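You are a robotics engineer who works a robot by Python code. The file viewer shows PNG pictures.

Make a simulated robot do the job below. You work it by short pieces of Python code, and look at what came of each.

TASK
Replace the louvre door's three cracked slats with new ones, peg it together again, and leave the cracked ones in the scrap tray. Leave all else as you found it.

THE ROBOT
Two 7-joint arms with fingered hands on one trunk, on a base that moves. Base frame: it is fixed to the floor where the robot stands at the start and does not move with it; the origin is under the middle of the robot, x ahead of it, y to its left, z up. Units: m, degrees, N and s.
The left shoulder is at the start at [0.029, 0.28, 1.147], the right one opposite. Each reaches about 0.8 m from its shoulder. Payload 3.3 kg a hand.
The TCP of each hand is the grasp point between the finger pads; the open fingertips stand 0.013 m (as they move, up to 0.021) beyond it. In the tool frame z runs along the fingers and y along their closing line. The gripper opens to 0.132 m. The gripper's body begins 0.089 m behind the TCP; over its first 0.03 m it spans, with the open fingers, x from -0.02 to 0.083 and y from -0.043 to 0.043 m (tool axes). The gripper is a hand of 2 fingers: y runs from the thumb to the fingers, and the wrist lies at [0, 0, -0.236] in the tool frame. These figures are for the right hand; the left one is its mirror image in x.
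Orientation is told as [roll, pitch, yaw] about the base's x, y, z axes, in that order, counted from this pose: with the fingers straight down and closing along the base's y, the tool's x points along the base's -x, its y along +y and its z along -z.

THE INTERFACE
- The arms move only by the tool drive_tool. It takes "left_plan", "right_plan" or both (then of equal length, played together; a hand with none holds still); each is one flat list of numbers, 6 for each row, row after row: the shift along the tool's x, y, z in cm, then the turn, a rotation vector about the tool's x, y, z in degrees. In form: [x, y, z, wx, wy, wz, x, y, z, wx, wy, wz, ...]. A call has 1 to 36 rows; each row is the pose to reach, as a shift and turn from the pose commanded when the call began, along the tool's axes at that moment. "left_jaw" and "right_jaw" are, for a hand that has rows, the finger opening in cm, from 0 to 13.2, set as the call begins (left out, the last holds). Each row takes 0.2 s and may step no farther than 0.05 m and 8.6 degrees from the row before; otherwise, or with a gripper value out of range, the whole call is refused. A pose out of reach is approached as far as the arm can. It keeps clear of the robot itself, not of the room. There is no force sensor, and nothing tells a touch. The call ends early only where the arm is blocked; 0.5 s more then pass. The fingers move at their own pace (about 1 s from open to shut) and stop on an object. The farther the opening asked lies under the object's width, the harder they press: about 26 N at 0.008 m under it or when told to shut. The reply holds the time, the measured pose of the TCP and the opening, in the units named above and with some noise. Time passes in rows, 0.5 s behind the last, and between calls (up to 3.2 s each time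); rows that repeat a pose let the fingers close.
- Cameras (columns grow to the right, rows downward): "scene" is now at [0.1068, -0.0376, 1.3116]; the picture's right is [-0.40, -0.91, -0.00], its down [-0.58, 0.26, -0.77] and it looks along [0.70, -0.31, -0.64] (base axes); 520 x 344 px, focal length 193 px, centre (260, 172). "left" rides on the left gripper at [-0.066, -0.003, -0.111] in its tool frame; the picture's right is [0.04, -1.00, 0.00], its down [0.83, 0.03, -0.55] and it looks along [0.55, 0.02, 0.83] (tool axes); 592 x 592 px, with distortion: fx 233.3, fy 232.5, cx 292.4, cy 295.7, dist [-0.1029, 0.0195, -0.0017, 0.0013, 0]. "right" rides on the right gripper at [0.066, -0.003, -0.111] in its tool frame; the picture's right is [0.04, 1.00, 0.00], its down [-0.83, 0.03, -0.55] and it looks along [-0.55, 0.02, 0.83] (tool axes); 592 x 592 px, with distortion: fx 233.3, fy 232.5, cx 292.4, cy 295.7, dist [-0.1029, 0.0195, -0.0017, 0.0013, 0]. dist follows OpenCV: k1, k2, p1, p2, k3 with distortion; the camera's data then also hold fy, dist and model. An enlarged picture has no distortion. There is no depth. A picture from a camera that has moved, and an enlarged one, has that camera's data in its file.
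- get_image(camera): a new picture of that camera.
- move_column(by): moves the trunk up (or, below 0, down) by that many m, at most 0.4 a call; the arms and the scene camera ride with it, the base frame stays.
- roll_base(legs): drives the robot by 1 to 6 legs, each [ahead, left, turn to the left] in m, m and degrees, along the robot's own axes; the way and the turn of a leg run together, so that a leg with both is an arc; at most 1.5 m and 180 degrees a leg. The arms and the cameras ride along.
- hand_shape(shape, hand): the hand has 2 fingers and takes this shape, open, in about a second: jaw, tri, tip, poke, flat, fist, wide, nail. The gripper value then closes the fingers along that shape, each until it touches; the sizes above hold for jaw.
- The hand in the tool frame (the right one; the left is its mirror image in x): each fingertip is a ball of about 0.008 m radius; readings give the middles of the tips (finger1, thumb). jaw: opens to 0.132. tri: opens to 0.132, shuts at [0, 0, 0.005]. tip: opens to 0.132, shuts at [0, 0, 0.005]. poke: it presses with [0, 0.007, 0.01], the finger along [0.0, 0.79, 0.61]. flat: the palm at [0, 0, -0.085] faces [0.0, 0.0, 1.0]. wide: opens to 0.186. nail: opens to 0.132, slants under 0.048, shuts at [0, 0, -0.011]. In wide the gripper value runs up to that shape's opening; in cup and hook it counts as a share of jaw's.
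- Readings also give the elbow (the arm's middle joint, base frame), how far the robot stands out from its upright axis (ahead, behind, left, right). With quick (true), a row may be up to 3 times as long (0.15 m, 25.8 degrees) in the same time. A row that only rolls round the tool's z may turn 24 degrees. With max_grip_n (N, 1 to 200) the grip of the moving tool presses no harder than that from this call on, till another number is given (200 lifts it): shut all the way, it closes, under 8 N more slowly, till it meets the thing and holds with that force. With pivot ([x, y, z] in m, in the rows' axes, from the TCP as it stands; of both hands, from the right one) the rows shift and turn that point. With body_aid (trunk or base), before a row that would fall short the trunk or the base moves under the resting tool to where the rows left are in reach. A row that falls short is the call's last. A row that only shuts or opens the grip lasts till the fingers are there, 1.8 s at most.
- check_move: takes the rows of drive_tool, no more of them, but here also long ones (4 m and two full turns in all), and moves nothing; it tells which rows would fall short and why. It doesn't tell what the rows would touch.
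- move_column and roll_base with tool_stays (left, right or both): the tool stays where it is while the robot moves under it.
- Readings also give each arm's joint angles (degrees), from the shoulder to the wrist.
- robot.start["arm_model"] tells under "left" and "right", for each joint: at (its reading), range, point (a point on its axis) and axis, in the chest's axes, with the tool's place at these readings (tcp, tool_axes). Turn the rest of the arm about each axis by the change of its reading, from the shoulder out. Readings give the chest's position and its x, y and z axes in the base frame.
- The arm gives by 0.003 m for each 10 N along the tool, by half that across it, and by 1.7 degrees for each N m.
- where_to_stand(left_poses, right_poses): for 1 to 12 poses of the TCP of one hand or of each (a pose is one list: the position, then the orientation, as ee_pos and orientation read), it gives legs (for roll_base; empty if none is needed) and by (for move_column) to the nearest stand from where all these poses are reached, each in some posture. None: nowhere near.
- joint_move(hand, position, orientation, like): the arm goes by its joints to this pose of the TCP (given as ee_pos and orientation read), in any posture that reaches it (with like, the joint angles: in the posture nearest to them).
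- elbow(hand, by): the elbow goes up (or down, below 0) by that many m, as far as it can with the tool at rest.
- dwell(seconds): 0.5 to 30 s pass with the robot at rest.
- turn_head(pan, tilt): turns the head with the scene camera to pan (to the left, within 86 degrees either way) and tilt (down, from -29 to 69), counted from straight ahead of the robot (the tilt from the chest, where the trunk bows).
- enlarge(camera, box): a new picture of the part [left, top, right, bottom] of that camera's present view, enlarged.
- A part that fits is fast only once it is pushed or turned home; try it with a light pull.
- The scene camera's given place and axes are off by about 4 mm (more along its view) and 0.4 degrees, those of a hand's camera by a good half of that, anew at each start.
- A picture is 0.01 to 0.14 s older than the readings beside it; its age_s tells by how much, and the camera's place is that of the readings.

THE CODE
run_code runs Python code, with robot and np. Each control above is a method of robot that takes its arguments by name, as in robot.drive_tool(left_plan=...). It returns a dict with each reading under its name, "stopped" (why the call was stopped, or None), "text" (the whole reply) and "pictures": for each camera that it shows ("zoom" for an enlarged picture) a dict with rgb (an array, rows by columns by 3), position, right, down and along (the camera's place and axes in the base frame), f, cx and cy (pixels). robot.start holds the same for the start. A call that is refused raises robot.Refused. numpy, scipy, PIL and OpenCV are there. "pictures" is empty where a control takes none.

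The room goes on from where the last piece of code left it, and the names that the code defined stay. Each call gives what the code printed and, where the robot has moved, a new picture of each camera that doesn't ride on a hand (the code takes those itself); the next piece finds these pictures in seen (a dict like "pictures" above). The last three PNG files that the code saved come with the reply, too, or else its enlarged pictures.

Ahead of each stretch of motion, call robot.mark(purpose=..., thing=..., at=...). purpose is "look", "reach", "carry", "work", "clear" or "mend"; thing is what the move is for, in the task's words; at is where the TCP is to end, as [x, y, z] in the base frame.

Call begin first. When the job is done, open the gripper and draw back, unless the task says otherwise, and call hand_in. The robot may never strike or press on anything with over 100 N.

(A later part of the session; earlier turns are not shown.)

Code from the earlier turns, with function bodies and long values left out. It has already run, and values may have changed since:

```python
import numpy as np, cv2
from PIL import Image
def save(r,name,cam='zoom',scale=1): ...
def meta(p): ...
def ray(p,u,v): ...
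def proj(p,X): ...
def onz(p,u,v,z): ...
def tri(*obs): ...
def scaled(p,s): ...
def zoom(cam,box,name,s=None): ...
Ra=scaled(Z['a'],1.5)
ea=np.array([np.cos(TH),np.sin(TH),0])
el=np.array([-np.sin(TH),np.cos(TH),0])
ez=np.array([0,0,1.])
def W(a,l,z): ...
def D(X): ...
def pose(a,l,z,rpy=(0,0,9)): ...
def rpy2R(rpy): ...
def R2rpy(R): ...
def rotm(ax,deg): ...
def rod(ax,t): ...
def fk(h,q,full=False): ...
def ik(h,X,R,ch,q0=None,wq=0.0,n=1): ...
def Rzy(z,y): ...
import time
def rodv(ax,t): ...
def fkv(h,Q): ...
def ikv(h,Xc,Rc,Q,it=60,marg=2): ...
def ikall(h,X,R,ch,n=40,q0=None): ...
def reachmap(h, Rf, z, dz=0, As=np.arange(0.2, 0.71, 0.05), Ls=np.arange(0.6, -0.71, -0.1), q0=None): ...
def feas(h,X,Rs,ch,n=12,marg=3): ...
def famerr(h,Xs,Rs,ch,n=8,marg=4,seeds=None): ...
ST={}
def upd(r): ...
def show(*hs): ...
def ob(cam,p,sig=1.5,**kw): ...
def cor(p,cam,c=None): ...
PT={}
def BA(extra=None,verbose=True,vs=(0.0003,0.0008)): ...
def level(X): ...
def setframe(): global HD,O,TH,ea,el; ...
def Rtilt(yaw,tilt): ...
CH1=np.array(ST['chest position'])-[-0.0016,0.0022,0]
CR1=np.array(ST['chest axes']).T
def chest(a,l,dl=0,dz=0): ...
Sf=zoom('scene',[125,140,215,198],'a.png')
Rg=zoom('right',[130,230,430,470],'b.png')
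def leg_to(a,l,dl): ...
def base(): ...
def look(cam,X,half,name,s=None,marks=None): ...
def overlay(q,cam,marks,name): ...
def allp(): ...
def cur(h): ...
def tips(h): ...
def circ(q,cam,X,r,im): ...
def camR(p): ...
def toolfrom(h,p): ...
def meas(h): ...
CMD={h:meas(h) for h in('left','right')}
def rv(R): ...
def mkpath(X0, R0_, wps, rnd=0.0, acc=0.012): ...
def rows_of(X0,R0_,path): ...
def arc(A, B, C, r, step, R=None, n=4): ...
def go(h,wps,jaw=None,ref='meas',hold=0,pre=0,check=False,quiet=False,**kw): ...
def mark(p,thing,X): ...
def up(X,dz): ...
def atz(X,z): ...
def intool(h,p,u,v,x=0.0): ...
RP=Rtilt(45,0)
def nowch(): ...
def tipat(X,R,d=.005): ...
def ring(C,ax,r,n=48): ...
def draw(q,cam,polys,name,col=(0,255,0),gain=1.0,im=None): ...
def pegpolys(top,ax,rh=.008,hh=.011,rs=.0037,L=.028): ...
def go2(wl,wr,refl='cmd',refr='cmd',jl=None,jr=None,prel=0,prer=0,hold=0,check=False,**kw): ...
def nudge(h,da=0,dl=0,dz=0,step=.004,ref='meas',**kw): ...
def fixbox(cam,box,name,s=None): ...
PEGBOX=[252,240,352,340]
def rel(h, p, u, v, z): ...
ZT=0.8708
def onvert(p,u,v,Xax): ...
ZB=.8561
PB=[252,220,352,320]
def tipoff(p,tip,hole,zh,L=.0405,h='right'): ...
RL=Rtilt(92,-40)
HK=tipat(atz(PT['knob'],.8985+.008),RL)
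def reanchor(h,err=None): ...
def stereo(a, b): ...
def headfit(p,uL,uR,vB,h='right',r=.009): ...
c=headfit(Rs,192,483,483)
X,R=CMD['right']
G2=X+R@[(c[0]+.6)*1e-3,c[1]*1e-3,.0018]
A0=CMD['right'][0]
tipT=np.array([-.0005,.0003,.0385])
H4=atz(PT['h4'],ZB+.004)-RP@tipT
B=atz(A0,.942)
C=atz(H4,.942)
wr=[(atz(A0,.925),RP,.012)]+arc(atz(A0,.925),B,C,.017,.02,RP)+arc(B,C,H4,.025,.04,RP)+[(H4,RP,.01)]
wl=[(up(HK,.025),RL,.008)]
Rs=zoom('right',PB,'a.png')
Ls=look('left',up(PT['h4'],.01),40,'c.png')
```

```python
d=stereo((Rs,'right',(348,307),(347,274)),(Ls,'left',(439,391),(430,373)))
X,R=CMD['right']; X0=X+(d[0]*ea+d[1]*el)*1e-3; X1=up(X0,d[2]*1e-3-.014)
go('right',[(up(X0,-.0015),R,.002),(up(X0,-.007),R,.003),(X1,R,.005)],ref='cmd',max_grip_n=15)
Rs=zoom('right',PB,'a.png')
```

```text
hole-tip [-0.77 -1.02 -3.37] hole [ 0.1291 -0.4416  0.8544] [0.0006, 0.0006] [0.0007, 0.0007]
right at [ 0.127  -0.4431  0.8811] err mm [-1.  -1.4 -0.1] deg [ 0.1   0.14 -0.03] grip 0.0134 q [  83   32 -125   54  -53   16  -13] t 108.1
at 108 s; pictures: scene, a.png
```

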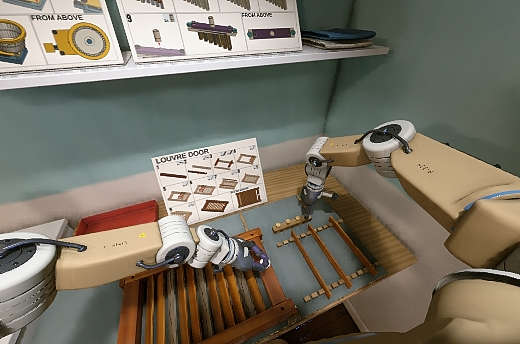

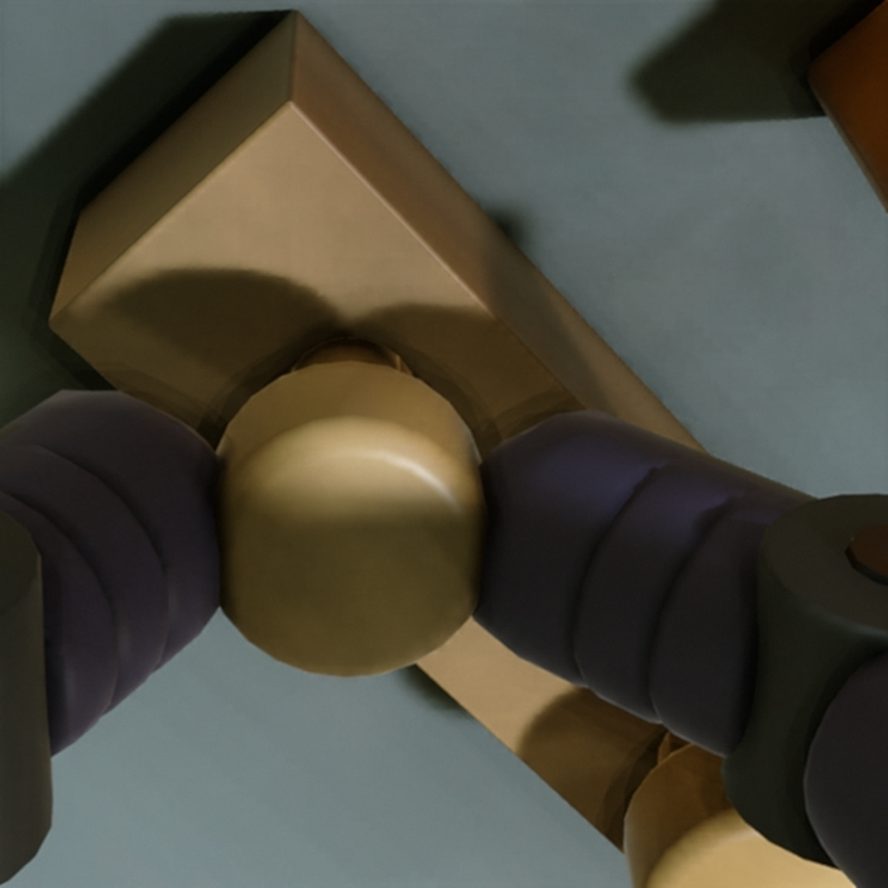

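```python
mark('clear','near right peg in the peg block',up(X1,.07))
go('right',[(up(X1,.07),R,.025)],jaw=3.6,ref='cmd',pre=3,hold=1,max_grip_n=200)
r=robot.get_image(camera='right'); Ru=scaled(r['pictures']['right'],1.5); Image.fromarray(Ru['rgb']).save('a.png')
Su=zoom('scene',[232,190,385,305],'b.png')
r=robot.get_image(camera='left'); Lu=scaled(r['pictures']['left'],1.5); Image.fromarray(Lu['rgb']).save('c.png')
```

```text
right at [ 0.1289 -0.4431  0.95  ] err mm [ 0.9 -1.3 -1.2] deg [ 0.04  0.03 -0.08] grip 0.0369 q [  93   37 -123   65  -62   15  -12] t 110.8
at 111 s; pictures: scene, a.png, b.png, c.png
```

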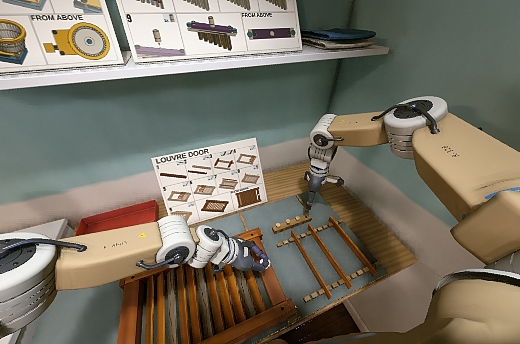

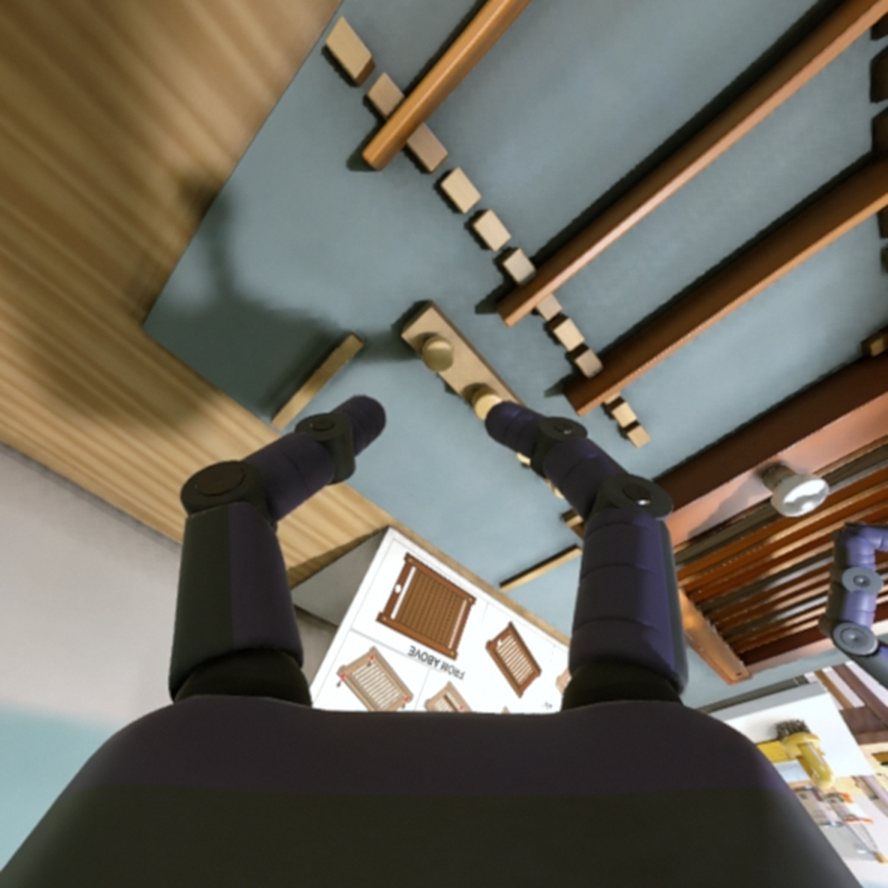

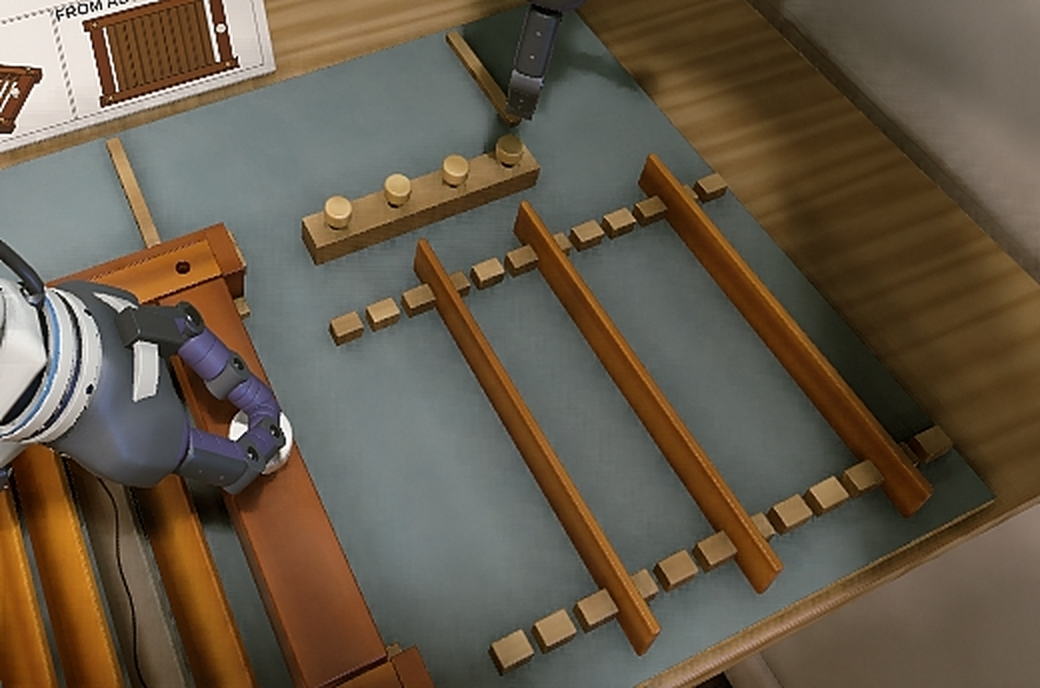

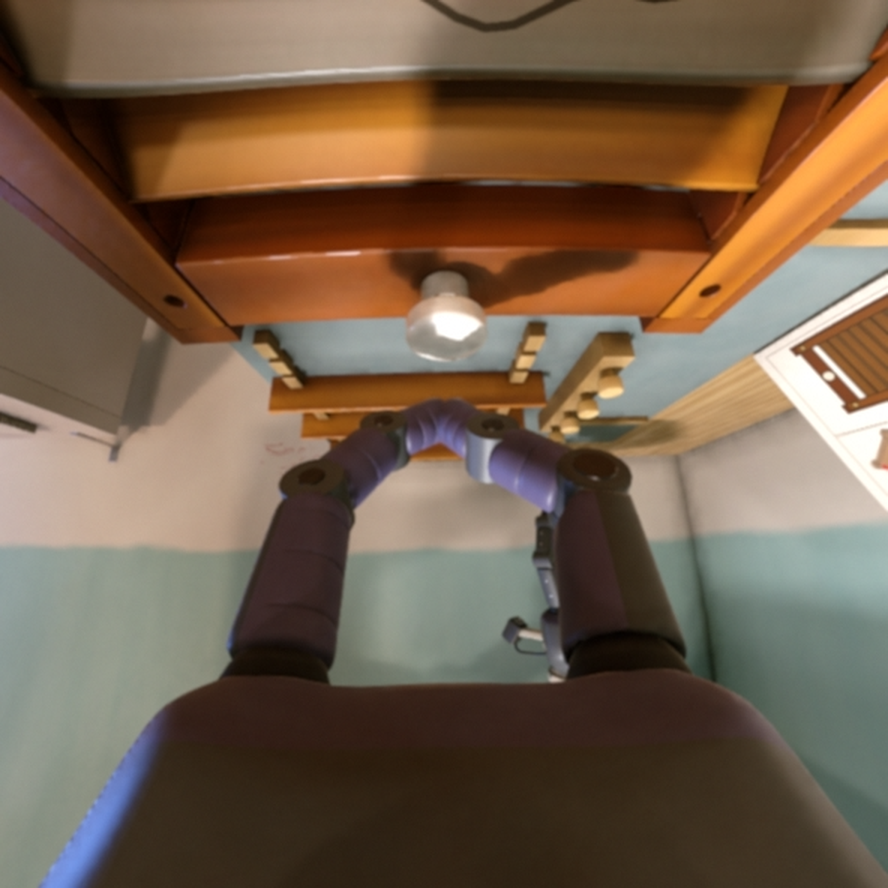

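```python
Lv=zoom('left',[440,10,590,160],'a.png')
Rv=zoom('right',[170,60,420,310],'b.png')
Lw=zoom('left',[165,205,385,325],'c.png')
```

```text
at 111 s; pictures: a.png, b.png, c.png
```

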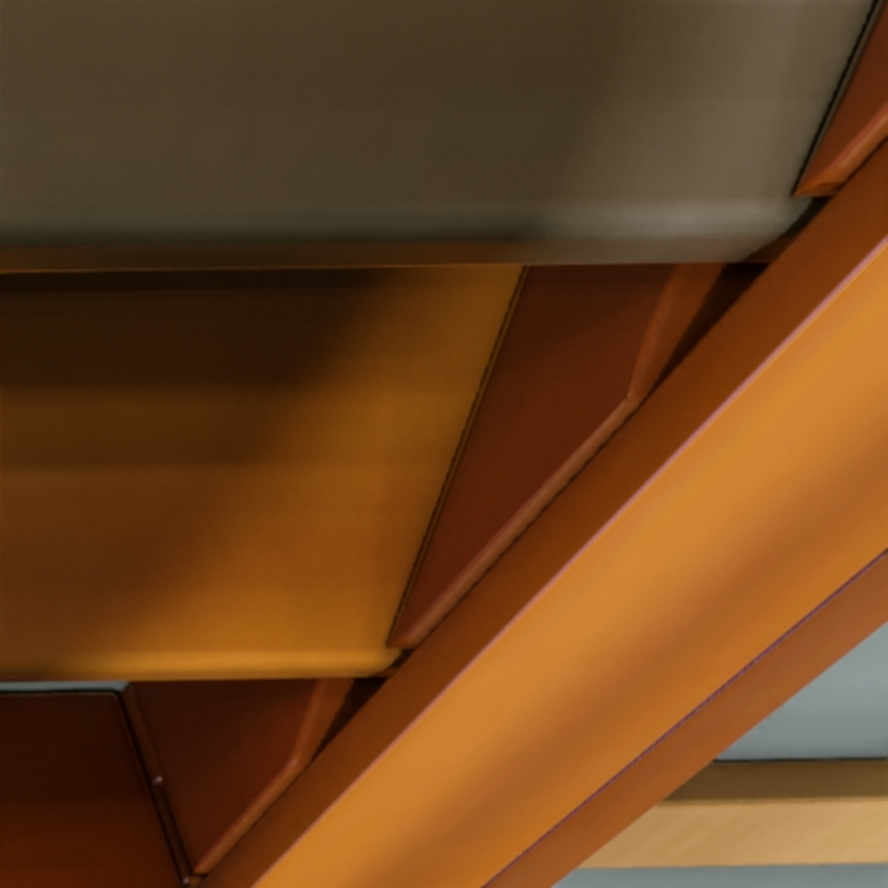

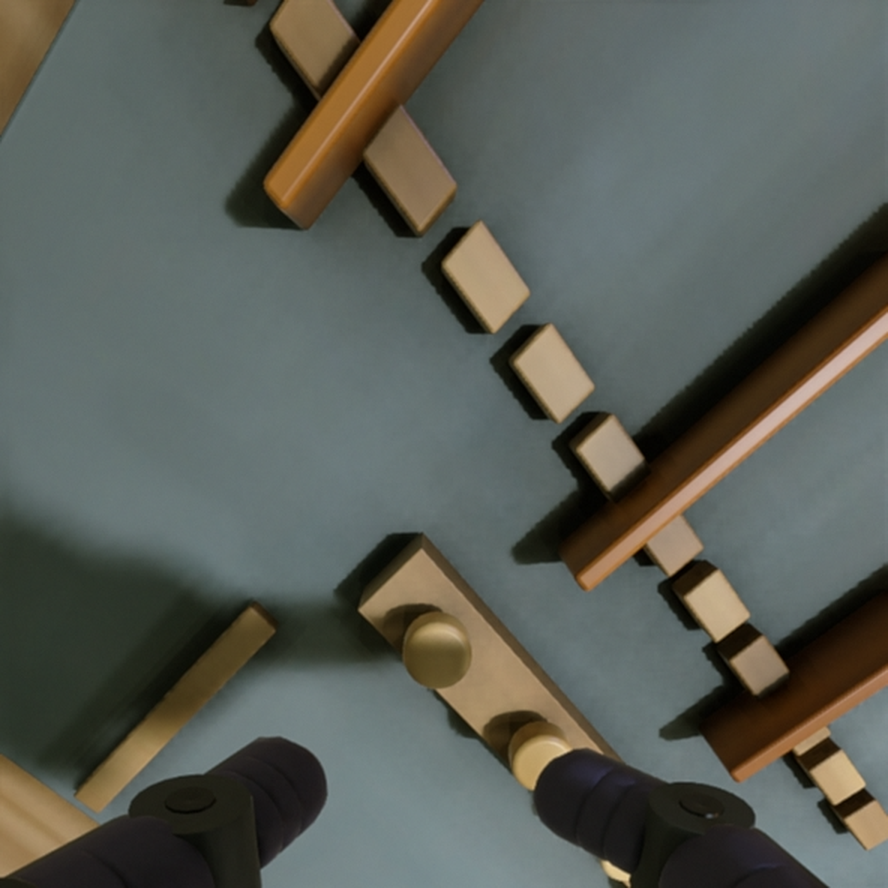

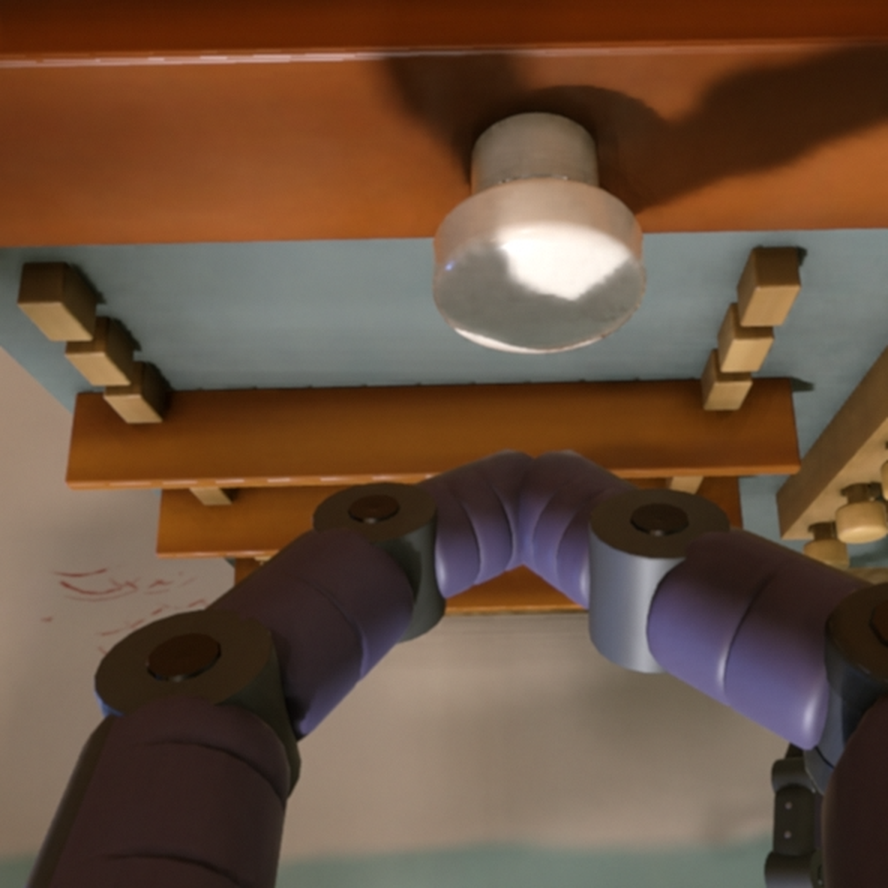

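```python
def ona(p,u,v,a):
    o,d=ray(p,u,v); t=(a-D(o)[0])/(d@ea); return D(o+t*d)
def onl(p,u,v,l):
    o,d=ray(p,u,v); t=(l-D(o)[1])/(d@el); return D(o+t*d)
pl=cor(Lv,'left')
print('strip top inner',D(onz(pl,887,237,ZT)),D(onz(pl,255,887,ZT)))
AI=D(onz(pl,600,532,ZT))[0]; print(AI)
for n,u,v in [('tooth1 tip',390,645),('tooth1 low',528,267),('tooth1 top L',638,400),('tooth1 chamfer low',683,266),('tooth2 tip',795,193),('tooth2 low',884,0),('strip bottom',887,142),('strip bottom2',205,875),('tooth0 topL',300,765),('rail',195,872)]:
    print(n,ona(pl,u,v,AI)*1e3)
pa=cor(Ra,'right')
for n,u,v in [('s1 top',446,709),('s1 bot',504,651),('s2 top',528,705),('s2 bot',581,646),('s3 top',610,700),('s3 bot',658,640),('s4t',688,696),('s5t',767,691),('s6t',846,686),('stile bottom',400,640)]: print(n,ona(pa,u,v,.111)*1e3)
pr=cor(Rv,'right'); ps=cor(Su,'scene'); pw=cor(Lw,'left')
for n,o in [('n1 far top',((pr,738,778),(ps,422,242),(pw,799,470))),('n1 near top',((ps,657,633),(pw,67,485))),('n1 near bot',((ps,641,654),(pw,78,393))),('n1 far bot',((pr,699,724),(pw,791,378))),
            ('n2 far top',((pr,587,586),(ps,524,203))),('n2 near top',((ps,778,572),(pw,157,555))),('n3 far top',((pr,274,192),(ps,653,156))),
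            ('bat R near',((pr,263,620),(ps,513,122))),('bat R far',((pr,88,803),(ps,452,34))),('sheet R',((cor(Ru,'right'),390,527),(ps,275,72)))]:
    X,e=tri(*o); print(n,D(X),e)
print('batL',D(onz(ps,112,139,.842)),'n3 near',D(onz(ps,928,495,.870)))
```

```text
strip top inner [ 0.1138 -0.121   0.8708] [ 0.1141 -0.1721  0.8708]
0.11387197493964697
tooth1 tip [ 113.872  -153.2689  861.3718]
tooth1 low [ 113.872  -134.8926  842.8372]
tooth1 top L [ 113.872  -133.368   863.6752]
tooth1 chamfer low [ 113.872  -128.3838  857.3912]
tooth2 tip [ 113.872  -122.8949  861.1923]
tooth2 low [ 113.872 -116.3    855.089]
strip bottom [ 113.872  -119.1185  864.5161]
strip bottom2 [ 113.872  -176.3784  864.0963]
tooth0 topL [ 113.872  -163.7751  863.3936]
rail [ 113.872  -177.3182  862.5548]
s1 top [ 111.     -155.8964  864.642 ]
s1 bot [ 111.     -132.2857  842.1058]
s2 top [ 111.     -124.6643  864.9201]
s2 bot [ 111.     -102.0164  841.9223]
s3 top [111.     -93.5974 864.8   ]
s3 bot [111.     -71.8363 841.315 ]
s4t [111.     -64.2615 864.9853]
s5t [111.     -34.6559 864.798 ]
s6t [111.      -5.2046 864.6116]
stile bottom [ 111.     -173.3851  834.6709]
n1 far top [ 0.091  -0.3504  0.8659] [0.0006, 0.0004, 0.001]
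n1 near top [-0.1482 -0.3494  0.8666] [0.001, 0.001]
n1 near bot [-0.1478 -0.3491  0.8337] [0.0015, 0.0015]
n1 far bot [ 0.0921 -0.3522  0.8312] [0.0016, 0.0016]
n2 far top [ 0.0905 -0.4267  0.8671] [0.0003, 0.0003]
n2 near top [-0.1481 -0.4246  0.8667] [0.0005, 0.0005]
n3 far top [ 0.0906 -0.5299  0.8665] [0.0002, 0.0002]
bat R near [ 0.1699 -0.4746  0.8359] [0.0008, 0.0008]
bat R far [ 0.2614 -0.4752  0.8395] [0.0002, 0.0002]
sheet R [ 0.29   -0.3352  0.8243] [0.0003, 0.0003]
batL [ 0.2611 -0.1942  0.842 ] n3 near [-0.1481 -0.524   0.87  ]
at 111 s; pictures: none, as the robot has not moved
```

```python
def Rroll(yaw,th): return rotm(ea,th)@Rtilt(yaw,0)
def chest(a,l,dl=0,dz=0):
    Rz=rotm(ez,HD+dl); return W(a,l,0)+Rz@(CH1+[-0.035*dz,0,dz]), Rz@rotm([0,1,0],-10.7*dz)@CR1
RSEED=[[100,-10,-110,60,-75,15,20],[115,50,-130,80,-70,15,-20],[85,0,-120,110,-70,-20,30],[85,70,-120,60,-50,15,-60],[90,10,-100,30,-70,0,0],[80,30,-120,130,-60,-20,30]]
LSEED=[[68,-5,-117,66,-19,-6,60],[90,-5,-120,80,-50,0,80],[90,10,-120,100,-30,0,-100],[100,0,-120,80,-60,10,-100]]
TS=[(-.125,.01,.887),(-.125,.01,.93),(.125,.01,.887),(.125,.01,.93),(.192,-.335,.85),(.243,-.335,.85),(.243,-.335,.92),(0,-.17,.94)]
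res=[];t0=time.time()
for a0 in [-.335,-.355]:
 for l0 in [.0,.04,.08,.12]:
  for dl in [12,18,24]:
   for dz in [0,-.05,-.1]:
    ch=chest(a0,l0,dl,dz)
    e,Q=famerr('right',[W(*t) for t in TS],[Rtilt(90,0)]*len(TS),ch,seeds=RSEED,marg=6)
    eL,QL=famerr('left',[W(0,.2,.865),W(0,.2,.9)]*2,[Rroll(180,0)]*2+[Rroll(180,-12)]*2,ch,seeds=LSEED,marg=6)
    res.append((e.sum()+eL[2:].sum()+.1*eL[:2].sum(),a0,l0,dl,dz,(e*1e3).round(0),(eL*1e3).round(0),Q,QL))
res.sort(key=lambda x:x[0])
for r_ in res[:16]: print(r_[1:7])
print(res[0][7].round(0),res[0][8].round(0),time.time()-t0)
```

```text
(-0.355, 0.0, 24, -0.05, array([0., 0., 0., 0., 0., 0., 0., 0.]), array([0., 0., 0., 0.]))
(-0.355, 0.04, 18, -0.1, array([0., 0., 0., 0., 0., 0., 0., 0.]), array([0., 0., 0., 0.]))
(-0.335, 0.0, 18, -0.05, array([0., 0., 0., 0., 0., 0., 0., 0.]), array([0., 0., 0., 0.]))
(-0.355, 0.0, 18, -0.1, array([0., 0., 0., 0., 0., 0., 0., 0.]), array([0., 0., 0., 0.]))
(-0.335, 0.0, 12, -0.1, array([0., 0., 0., 0., 0., 0., 0., 0.]), array([0., 0., 0., 0.]))
(-0.355, 0.0, 24, 0, array([0., 0., 0., 0., 0., 0., 0., 0.]), array([0., 0., 0., 0.]))
(-0.335, 0.04, 18, 0, array([0., 0., 0., 0., 0., 0., 0., 0.]), array([0., 0., 0., 0.]))
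(-0.335, 0.04, 18, -0.05, array([0., 0., 0., 0., 0., 0., 0., 0.]), array([0., 0., 0., 0.]))
(-0.355, 0.0, 18, -0.05, array([0., 0., 0., 0., 0., 0., 0., 0.]), array([0., 0., 0., 0.]))
(-0.335, 0.04, 12, -0.1, array([0., 0., 0., 0., 0., 0., 0., 0.]), array([0., 0., 0., 0.]))
(-0.335, 0.0, 18, 0, array([0., 0., 0., 0., 0., 0., 0., 0.]), array([0., 0., 0., 0.]))
(-0.335, 0.04, 24, 0, array([0., 0., 0., 0., 0., 0., 0., 0.]), array([0., 0., 0., 0.]))
(-0.355, 0.04, 18, -0.05, array([0., 0., 0., 0., 0., 0., 0., 0.]), array([0., 0., 0., 0.]))
(-0.335, 0.0, 24, 0, array([0., 0., 0., 0., 0., 0., 0., 0.]), array([0., 0., 0., 0.]))
(-0.355, 0.04, 24, 0, array([0., 0., 0., 0., 0., 0., 0., 0.]), array([2., 3., 0., 0.]))
(-0.335, 0.0, 12, -0.05, array([0., 0., 0., 0., 0., 1., 0., 0.]), array([0., 0., 0., 0.]))
[[  83.   -1. -110.  118.  -76.  -16.   53.]
 [  90.   -1. -105.  124.  -78.   -9.   58.]
 [  81.   14.  -99.   66.  -76.   -4.  -13.]
 [  96.   13. -117.   77.  -66.   11.   -1.]
 [  77.   61. -106.   69.  -62.    3.  -56.]
 [  88.   46. -138.   52.  -45.   27.  -48.]
 [  89.   53. -109.   53.  -73.   11.  -65.]
 [ 101.   48. -120.  137.  -70.  -11.   18.]] [[  75.  -10.  -96.   48.  -78.   -9.   34.]
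 [  83.   -9. -100.   57.  -78.   -2.   42.]
 [  73.   -1.  -89.   52.  -74.   -5.   27.]
 [  81.    1.  -97.   62.  -72.    5.   37.]] 11.189169645309448
at 111 s; pictures: none, as the robot has not moved
```

```python
RSEED2=RSEED+[[85,0,-120,110,-40,-20,110],[60,30,-120,110,-20,-20,100],[70,70,-120,110,-40,-20,60]]
SL=[-.125,-.005,.085]
def slatposes():
    Xs=[];Rs=[]
    for l in SL:
        for th,du in((10,0),(45,.03),(45,.08)): Xs.append(W(0,l-du*.707,.866+du*.707)); Rs.append(Rroll(0,th))
    return Xs,Rs
Xs,Rs_=slatposes()
for st in [(-.345,.025,20,-.04),(-.345,.025,20,0),(-.35,.04,18,-.04),(-.345,.03,14,-.04)]:
    ch=chest(*st)
    e,Q=famerr('right',Xs,Rs_,ch,seeds=RSEED2,marg=6)
    e2,Q2=famerr('right',[W(-.028,l,z) for l in(-.35,-.426,-.528) for z in(.868,.93)],[Rtilt(0,0)]*6,ch,seeds=RSEED2,marg=6)
    e3,Q3=famerr('right',[W(*t) for t in TS],[Rtilt(90,0)]*len(TS),ch,seeds=RSEED,marg=6)
    print(st,(e*1e3).round(0),(e2*1e3).round(0),(e3*1e3).round(0))
print(Q.round(0),Q2.round(0))
pf=cor(Sf,'scene');pg=cor(Rg,'right')
for n,o in [('NL',((pf,190,455),(pg,617,727))),('NR',((pf,807,252),(pg,339,699))),('FL',((pf,153,318),(pg,579,771))),('FR',((pf,738,143),(pg,326,745))),('NLb',((pf,226,522),(pg,611,682))),('NRb',((pf,824,320),(pg,350,650)))]:
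    X,e=tri(*o); print('tray',n,D(X),e)
```

```text
(-0.345, 0.025, 20, -0.04) [0. 0. 0. 0. 0. 0. 0. 0. 0.] [0. 0. 0. 0. 0. 0.] [0. 0. 0. 0. 0. 0. 0. 0.]
(-0.345, 0.025, 20, 0) [0. 0. 0. 0. 0. 0. 0. 0. 0.] [0. 0. 0. 0. 0. 0.] [0. 0. 0. 0. 0. 0. 0. 0.]
(-0.35, 0.04, 18, -0.04) [0. 0. 0. 0. 0. 0. 0. 0. 0.] [0. 0. 0. 0. 0. 0.] [0. 0. 0. 0. 0. 0. 0. 0.]
(-0.345, 0.03, 14, -0.04) [0. 0. 0. 0. 0. 0. 0. 0. 0.] [0. 0. 0. 0. 0. 0.] [0. 0. 0. 0. 0. 7. 0. 0.]
[[  72.   45. -101.  116.  -63.  -21.   79.]
 [  65.   72. -113.  111.  -16.   11.   42.]
 [  73.   81. -114.  114.  -23.   16.   41.]
 [  74.   21. -102.  102.  -65.  -19.   91.]
 [  66.   53. -111.  112.  -15.   -5.   55.]
 [  54.   64.  -88.  119.  -30.   -3.   52.]
 [  85.   -0. -117.   87.  -52.   -6.  100.]
 [  65.   37. -107.  106.  -18.  -13.   63.]
 [  82.   41. -126.  116.   -8.  -11.   69.]] [[  89.   79. -127.  120.  -56.  -18.   49.]
 [ 109.   85. -130.  129.  -72.  -12.   56.]
 [ 102.   91. -137.  111.  -56.  -12.   30.]
 [  86.   97. -104.  118.  -73.   -8.   34.]
 [ 112.   99. -140.   90.  -61.   -3.    5.]
 [  78.  102.  -98.   97.  -69.    0.    9.]]
tray NL [0.339  0.4153 0.8651] [0.0014, 0.0014]
tray NR [0.3441 0.1405 0.8651] [0.0002, 0.0002]
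tray FL [0.4533 0.4174 0.8654] [0.0012, 0.0012]
tray FR [0.4578 0.142  0.8635] [0.0007, 0.0007]
tray NLb [0.3371 0.4151 0.8256] [0.0019, 0.0019]
tray NRb [0.3428 0.1422 0.8232] [0.001, 0.001]
at 111 s; pictures: none, as the robot has not moved
```

```python
SP2=(-.34,.02,21)
mark('reach','left rail and far cover strip of the louvre door',W(.125,.005,.93))
r=upd(robot.roll_base(legs=[leg_to(*SP2)])); base(); show('right','left')
for h in CMD: CMD[h]=meas(h)
RLr=Rtilt(180,0); RS=Rtilt(90,0)
wl=[(W(0,.15,.945),Rtilt(160,-12),.04),(W(0,.2,.915),RLr,.025)]
wr=[(W(.13,-.03,.945),RS,.035),(W(.125,.003,.925),RS,.02)]
go2(wl,wr,prer=3,check=True)
```

```text
base [-0.34    0.0211] 20.7 [0.3715, -0.2622, 28.6]
right [0.9721, -0.401, 0.95] D [ 0.2359 -0.1987  0.95  ] [0.2, 0.0, 71.3] grip 0.0369 q [93.1, 37.2, -123.1, 64.8, -61.9, 14.9, -12.0]
left [0.7471, -0.2387, 0.9356] D [ 0.0353 -0.0071  0.9356] [0.0, 40.0, 118.0] grip 0.0 q [76.2, -7.9, -115.2, 72.9, -24.3, 0.0, -10.7]
14 every row is in reach
left fingertips at the last pose, as now bent (base frame): [[0.684, -0.042, 0.912], [0.683, -0.035, 0.914]]
right fingertips at the last pose, as now bent (base frame): [[0.809, -0.221, 0.919], [0.861, -0.214, 0.921]]
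at 113 s; pictures: scene
```

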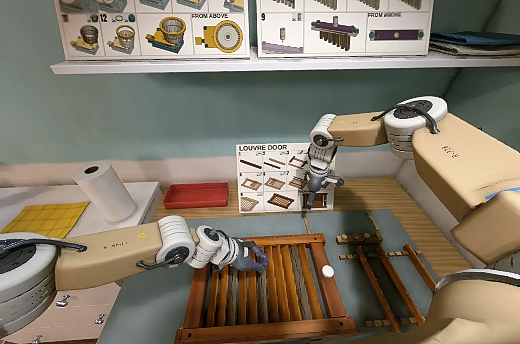

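```python
go2(wl,wr,prer=3,jl=5.6,jr=4.0,hold=2)
print(ST['left_fingertips'],ST['right_fingertips'])
Lx=zoom('left',[150,100,450,400],'a.png'); Rx=zoom('right',[150,100,450,400],'b.png'); Sx=zoom('scene',[170,215,360,340],'c.png')
```

```text
left at [-0.0002  0.2003  0.9151] err mm [-0.2  0.3  0.1] deg [-0.27 -0.21 -0.32] grip 0.0557 q [  81   -6 -107   68  -72   -3   53] t 116.5
right at [0.1248 0.0017 0.9243] err mm [-0.2 -1.3 -0.7] deg [ 0.01 -0.15  0.2 ] grip 0.0406 q [  89   13 -118   77  -62    5   -4] t 116.5
[[0.0002, 0.0365, 0.0058], [-0.0003, -0.0363, 0.0055]] [[0.0004, 0.0283, 0.0054], [0.0003, -0.0294, 0.0037]]
at 117 s; pictures: scene, a.png, b.png, c.png
```

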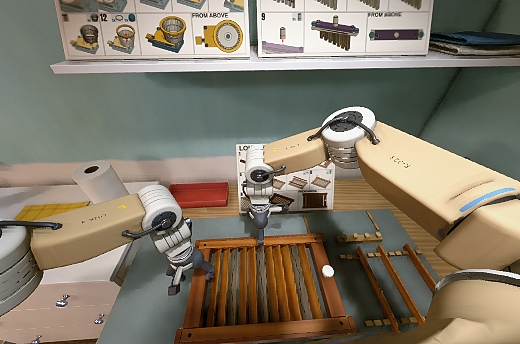

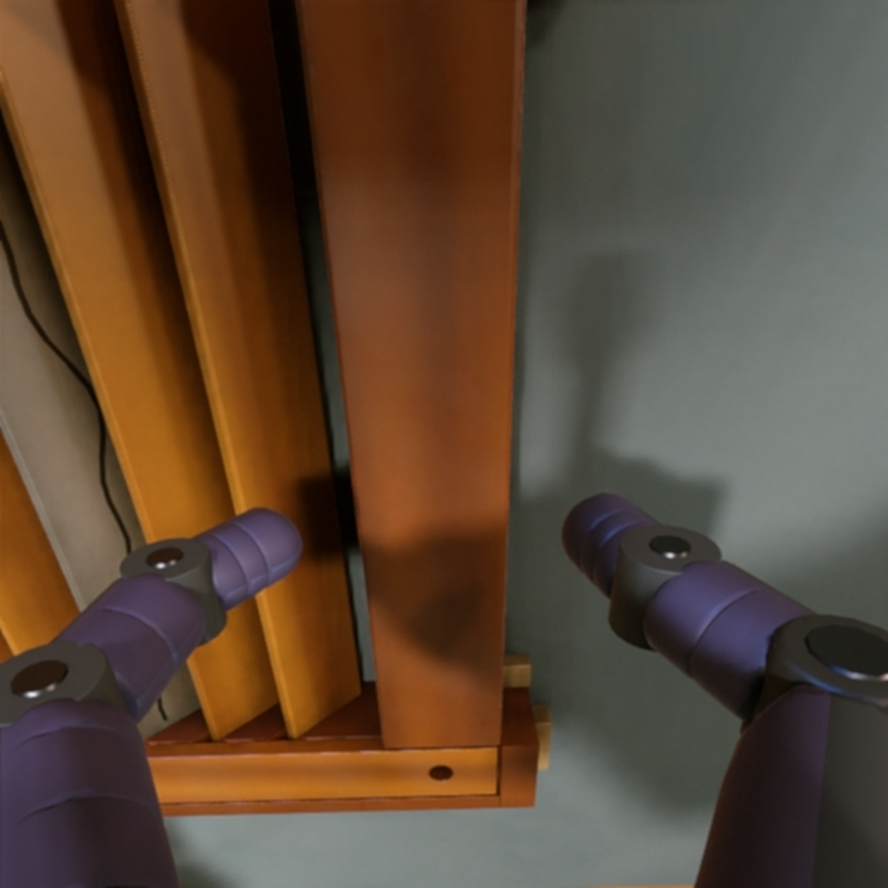

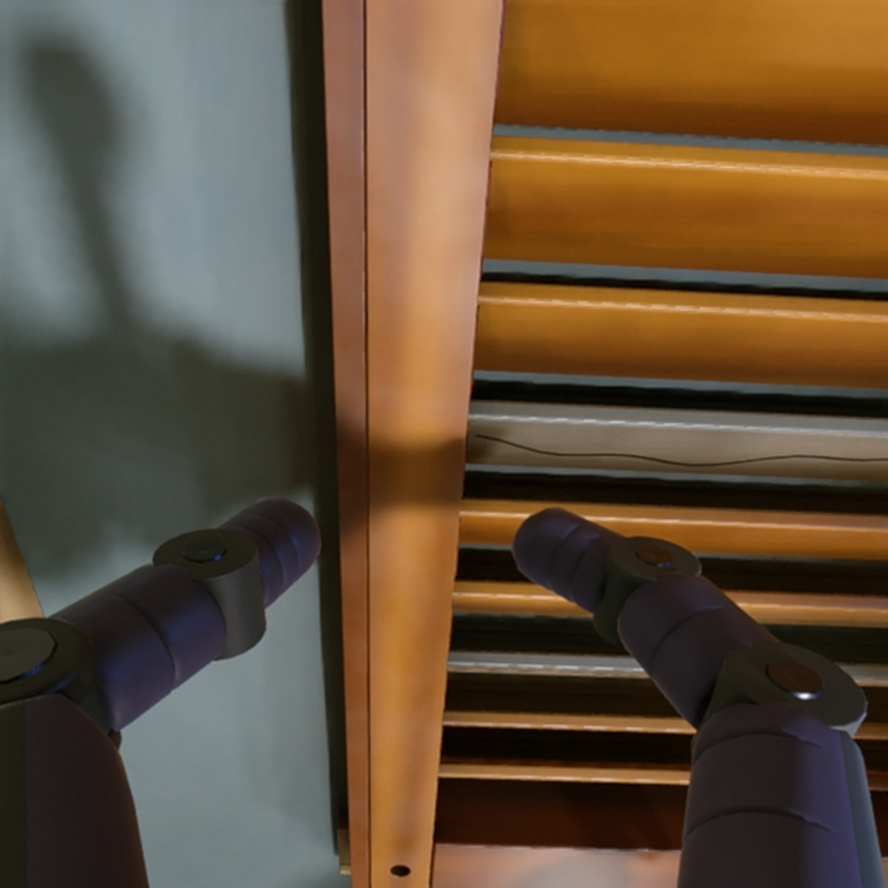

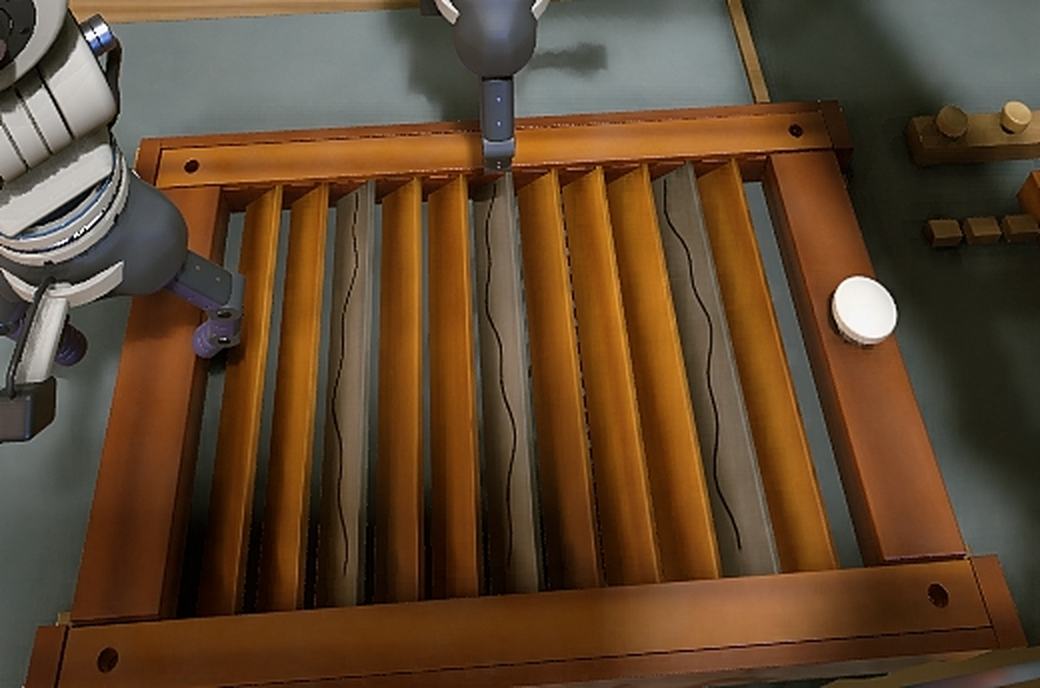

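```python
for n,u,v in [('rail in',301,50),('rail in',346,400),('rail in far',384,747),('rail out',524,50),('rail out',511,400),('rail out far',499,745),('hole',441,773),('FLo',535,805)]:
    print(n,rel('left',Lx,u,v,ZT).round(1),D(onz(cor(Lx,'left'),u,v,ZT)))
for n,u,v in [('lip out',322,20),('lip out',337,440),('lip out',351,880),('strip out',366,20),('strip out',369,440),('strip out',370,880),('strip in',502,20),('strip in',467,440),('strip in',431,880),('hole',401,871),('s6 top',600,422),('s5 top',600,304),('s4 top',600,159)]:
    print(n,rel('right',Rx,u,v,ZT if 'top' not in n else .863).round(1),D(onz(cor(Rx,'right'),u,v,ZT if 'top' not in n else .863)))
```

```text
rail in [-87.6 -21.9 -44.3] [-0.0877  0.1784  0.8708]
rail in [-19.3 -21.  -44.3] [-0.0195  0.1793  0.8708]
rail in far [109.6 -21.8 -44.3] [0.1095 0.1785 0.8708]
rail out [-85.5  21.3 -44.3] [-0.0857  0.2216  0.8708]
rail out [-17.4  21.  -44.3] [-0.0176  0.2213  0.8708]
rail out far [110.3  20.7 -44.3] [0.1101 0.2209 0.8708]
hole [125.   -1.2 -44.3] [0.1248 0.1991 0.8708]
FLo [145.7  35.8 -44.3] [0.1456 0.2361 0.8708]
lip out [ 22.4 -87.5 -53.5] [ 0.1472 -0.0859  0.8708]
lip out [ 22.1  -2.5 -53.5] [ 0.1469 -0.0009  0.8708]
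lip out [ 22.1 207.7 -53.5] [0.147  0.2093 0.8708]
strip out [ 13.9 -87.9 -53.5] [ 0.1387 -0.0863  0.8708]
strip out [ 13.5  -2.9 -53.5] [ 0.1383 -0.0013  0.8708]
strip out [ 13.4 207.3 -53.5] [0.1383 0.2089 0.8708]
strip in [-12.5 -89.1 -53.5] [ 0.1123 -0.0875  0.8708]
strip in [-13.   -4.1 -53.5] [ 0.1118 -0.0025  0.8708]
strip in [-14.5 206.  -53.5] [0.1103 0.2076 0.8708]
hole [ -0.6 199.4 -53.5] [0.1243 0.2011 0.8708]
s6 top [-50.3  -8.1 -61.3] [ 0.0745 -0.0065  0.863 ]
s5 top [-44.1 -38.3 -61.3] [ 0.0807 -0.0366  0.863 ]
s4 top [-38.  -68.1 -61.3] [ 0.0869 -0.0664  0.863 ]
at 117 s; pictures: none, as the robot has not moved
```

```python
X,R=CMD['left']; GR=X+(-.8*ea+0*el-49*ez)*1e-3; RLr=R
mark('reach','left rail of the louvre door',GR)
go('left',[(up(GR,.012),R,.015),(GR,R,.006)],ref='cmd')
go('left',[],jaw=0,ref='cmd',hold=1,max_grip_n=26); print(ST['left_fingertips'])
LB=[232,280,362,410]
L0_=zoom('left',LB,'c.png')
mark('work','raise the left rail to lift the cover strips',up(GR,.025))
go('left',[(up(GR,.010),R,.003)],ref='cmd',pre=1)
Ly=zoom('left',LB,'a.png'); Sy=zoom('scene',[170,215,360,340],'b.png')
```

```text
left at [0.0002 0.1998 0.8662] err mm [ 1.  -0.2  0.2] deg [-0.2  -0.13 -0.35] grip 0.0557 q [  75   -8 -111   59  -66   -4   48] t 118.0
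left at [0.0004 0.2001 0.866 ] err mm [ 1.2  0.1 -0. ] deg [-0.21 -0.19 -0.31] grip 0.0379 q [  75   -8 -111   59  -66   -4   48] t 119.4
[[-0.0002, 0.0273, 0.0054], [-0.0004, -0.0254, 0.0036]]
left at [0.     0.2002 0.8753] err mm [ 0.8  0.2 -0.7] deg [-0.25 -0.21 -0.29] grip 0.0377 q [  76   -8 -110   61  -67   -4   49] t 120.7
at 121 s; pictures: scene, c.png, a.png, b.png
```

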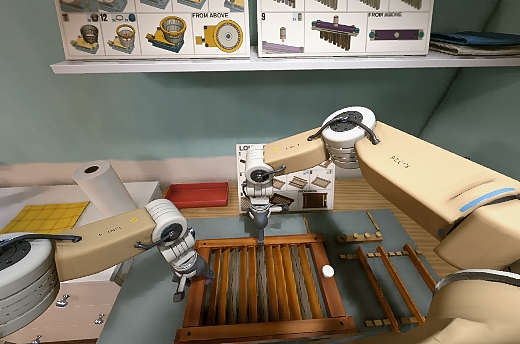

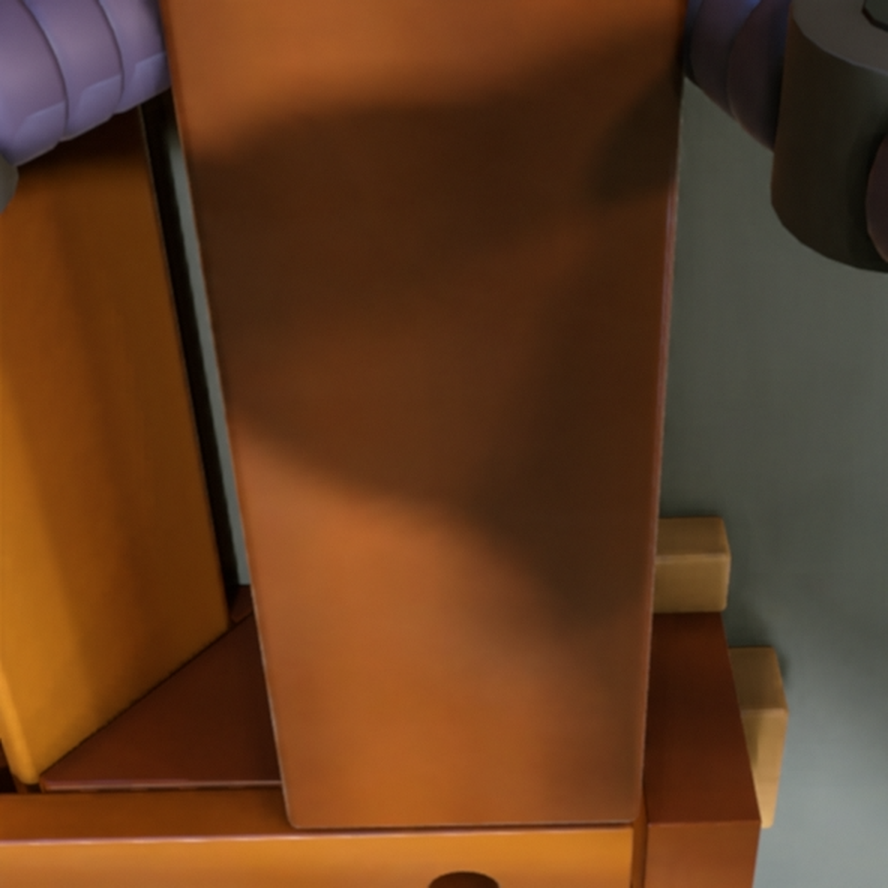

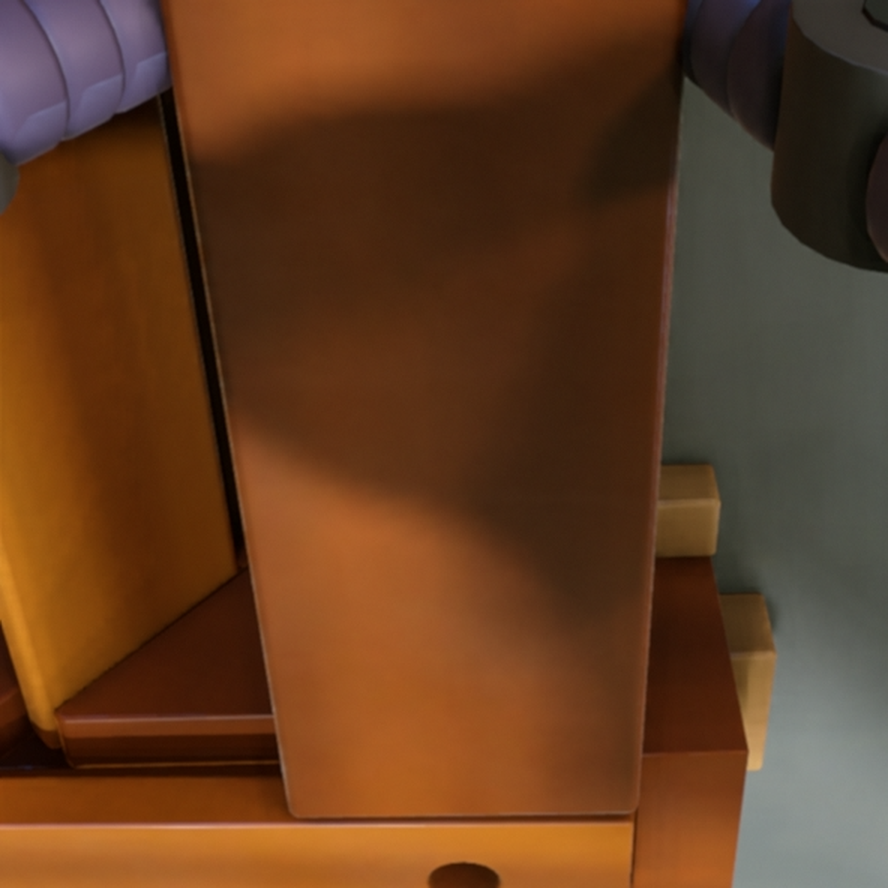

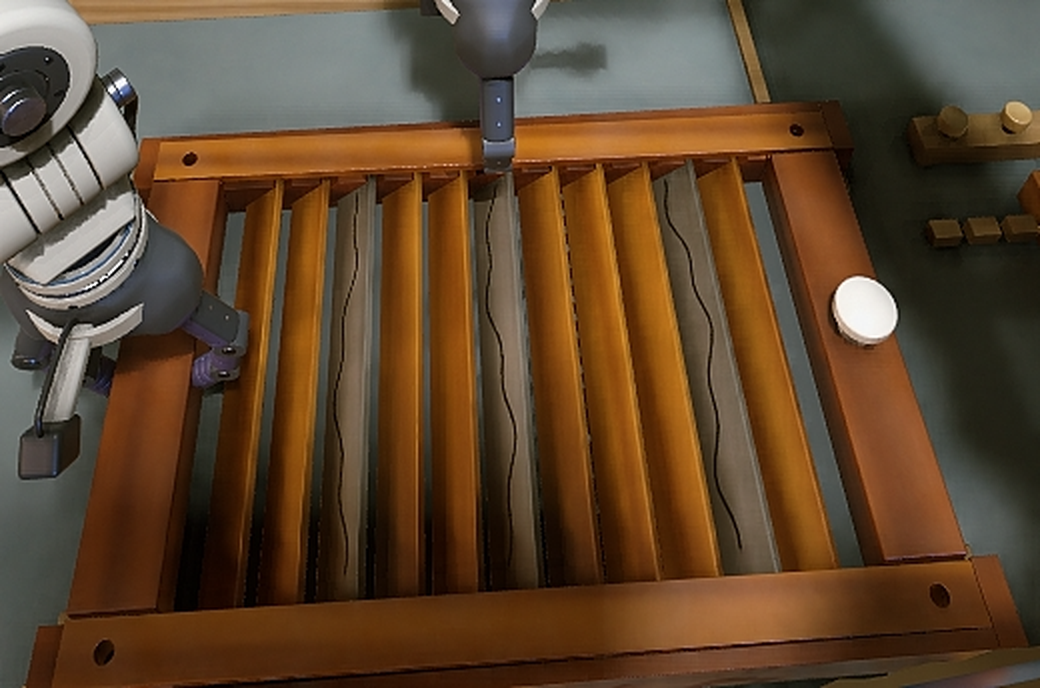

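```python
XS,RS=CMD['right']
mark('reach','far cover strip',W(.125,0,.887))
go2([(up(GR,.025),RLr,.004)],[(up(XS,-.02),RS,.006)],hold=1)
Ly=zoom('left',LB,'a.png'); Sy=zoom('scene',[170,215,360,340],'b.png'); Ry=zoom('right',[200,200,400,400],'c.png')
```

```text
left at [-0.0009  0.2007  0.8911] err mm [-0.1  0.7  0.1] deg [-0.28 -0.23 -0.28] grip 0.0377 q [  78   -6 -108   64  -69   -4   51] t 122.0
right at [0.1249 0.0036 0.9056] err mm [-0.1  0.6  0.6] deg [-0.05 -0.26  0.12] grip 0.0406 q [  87   12 -119   74  -60    4   -5] t 122.0
at 122 s; pictures: scene, a.png, b.png, c.png
```

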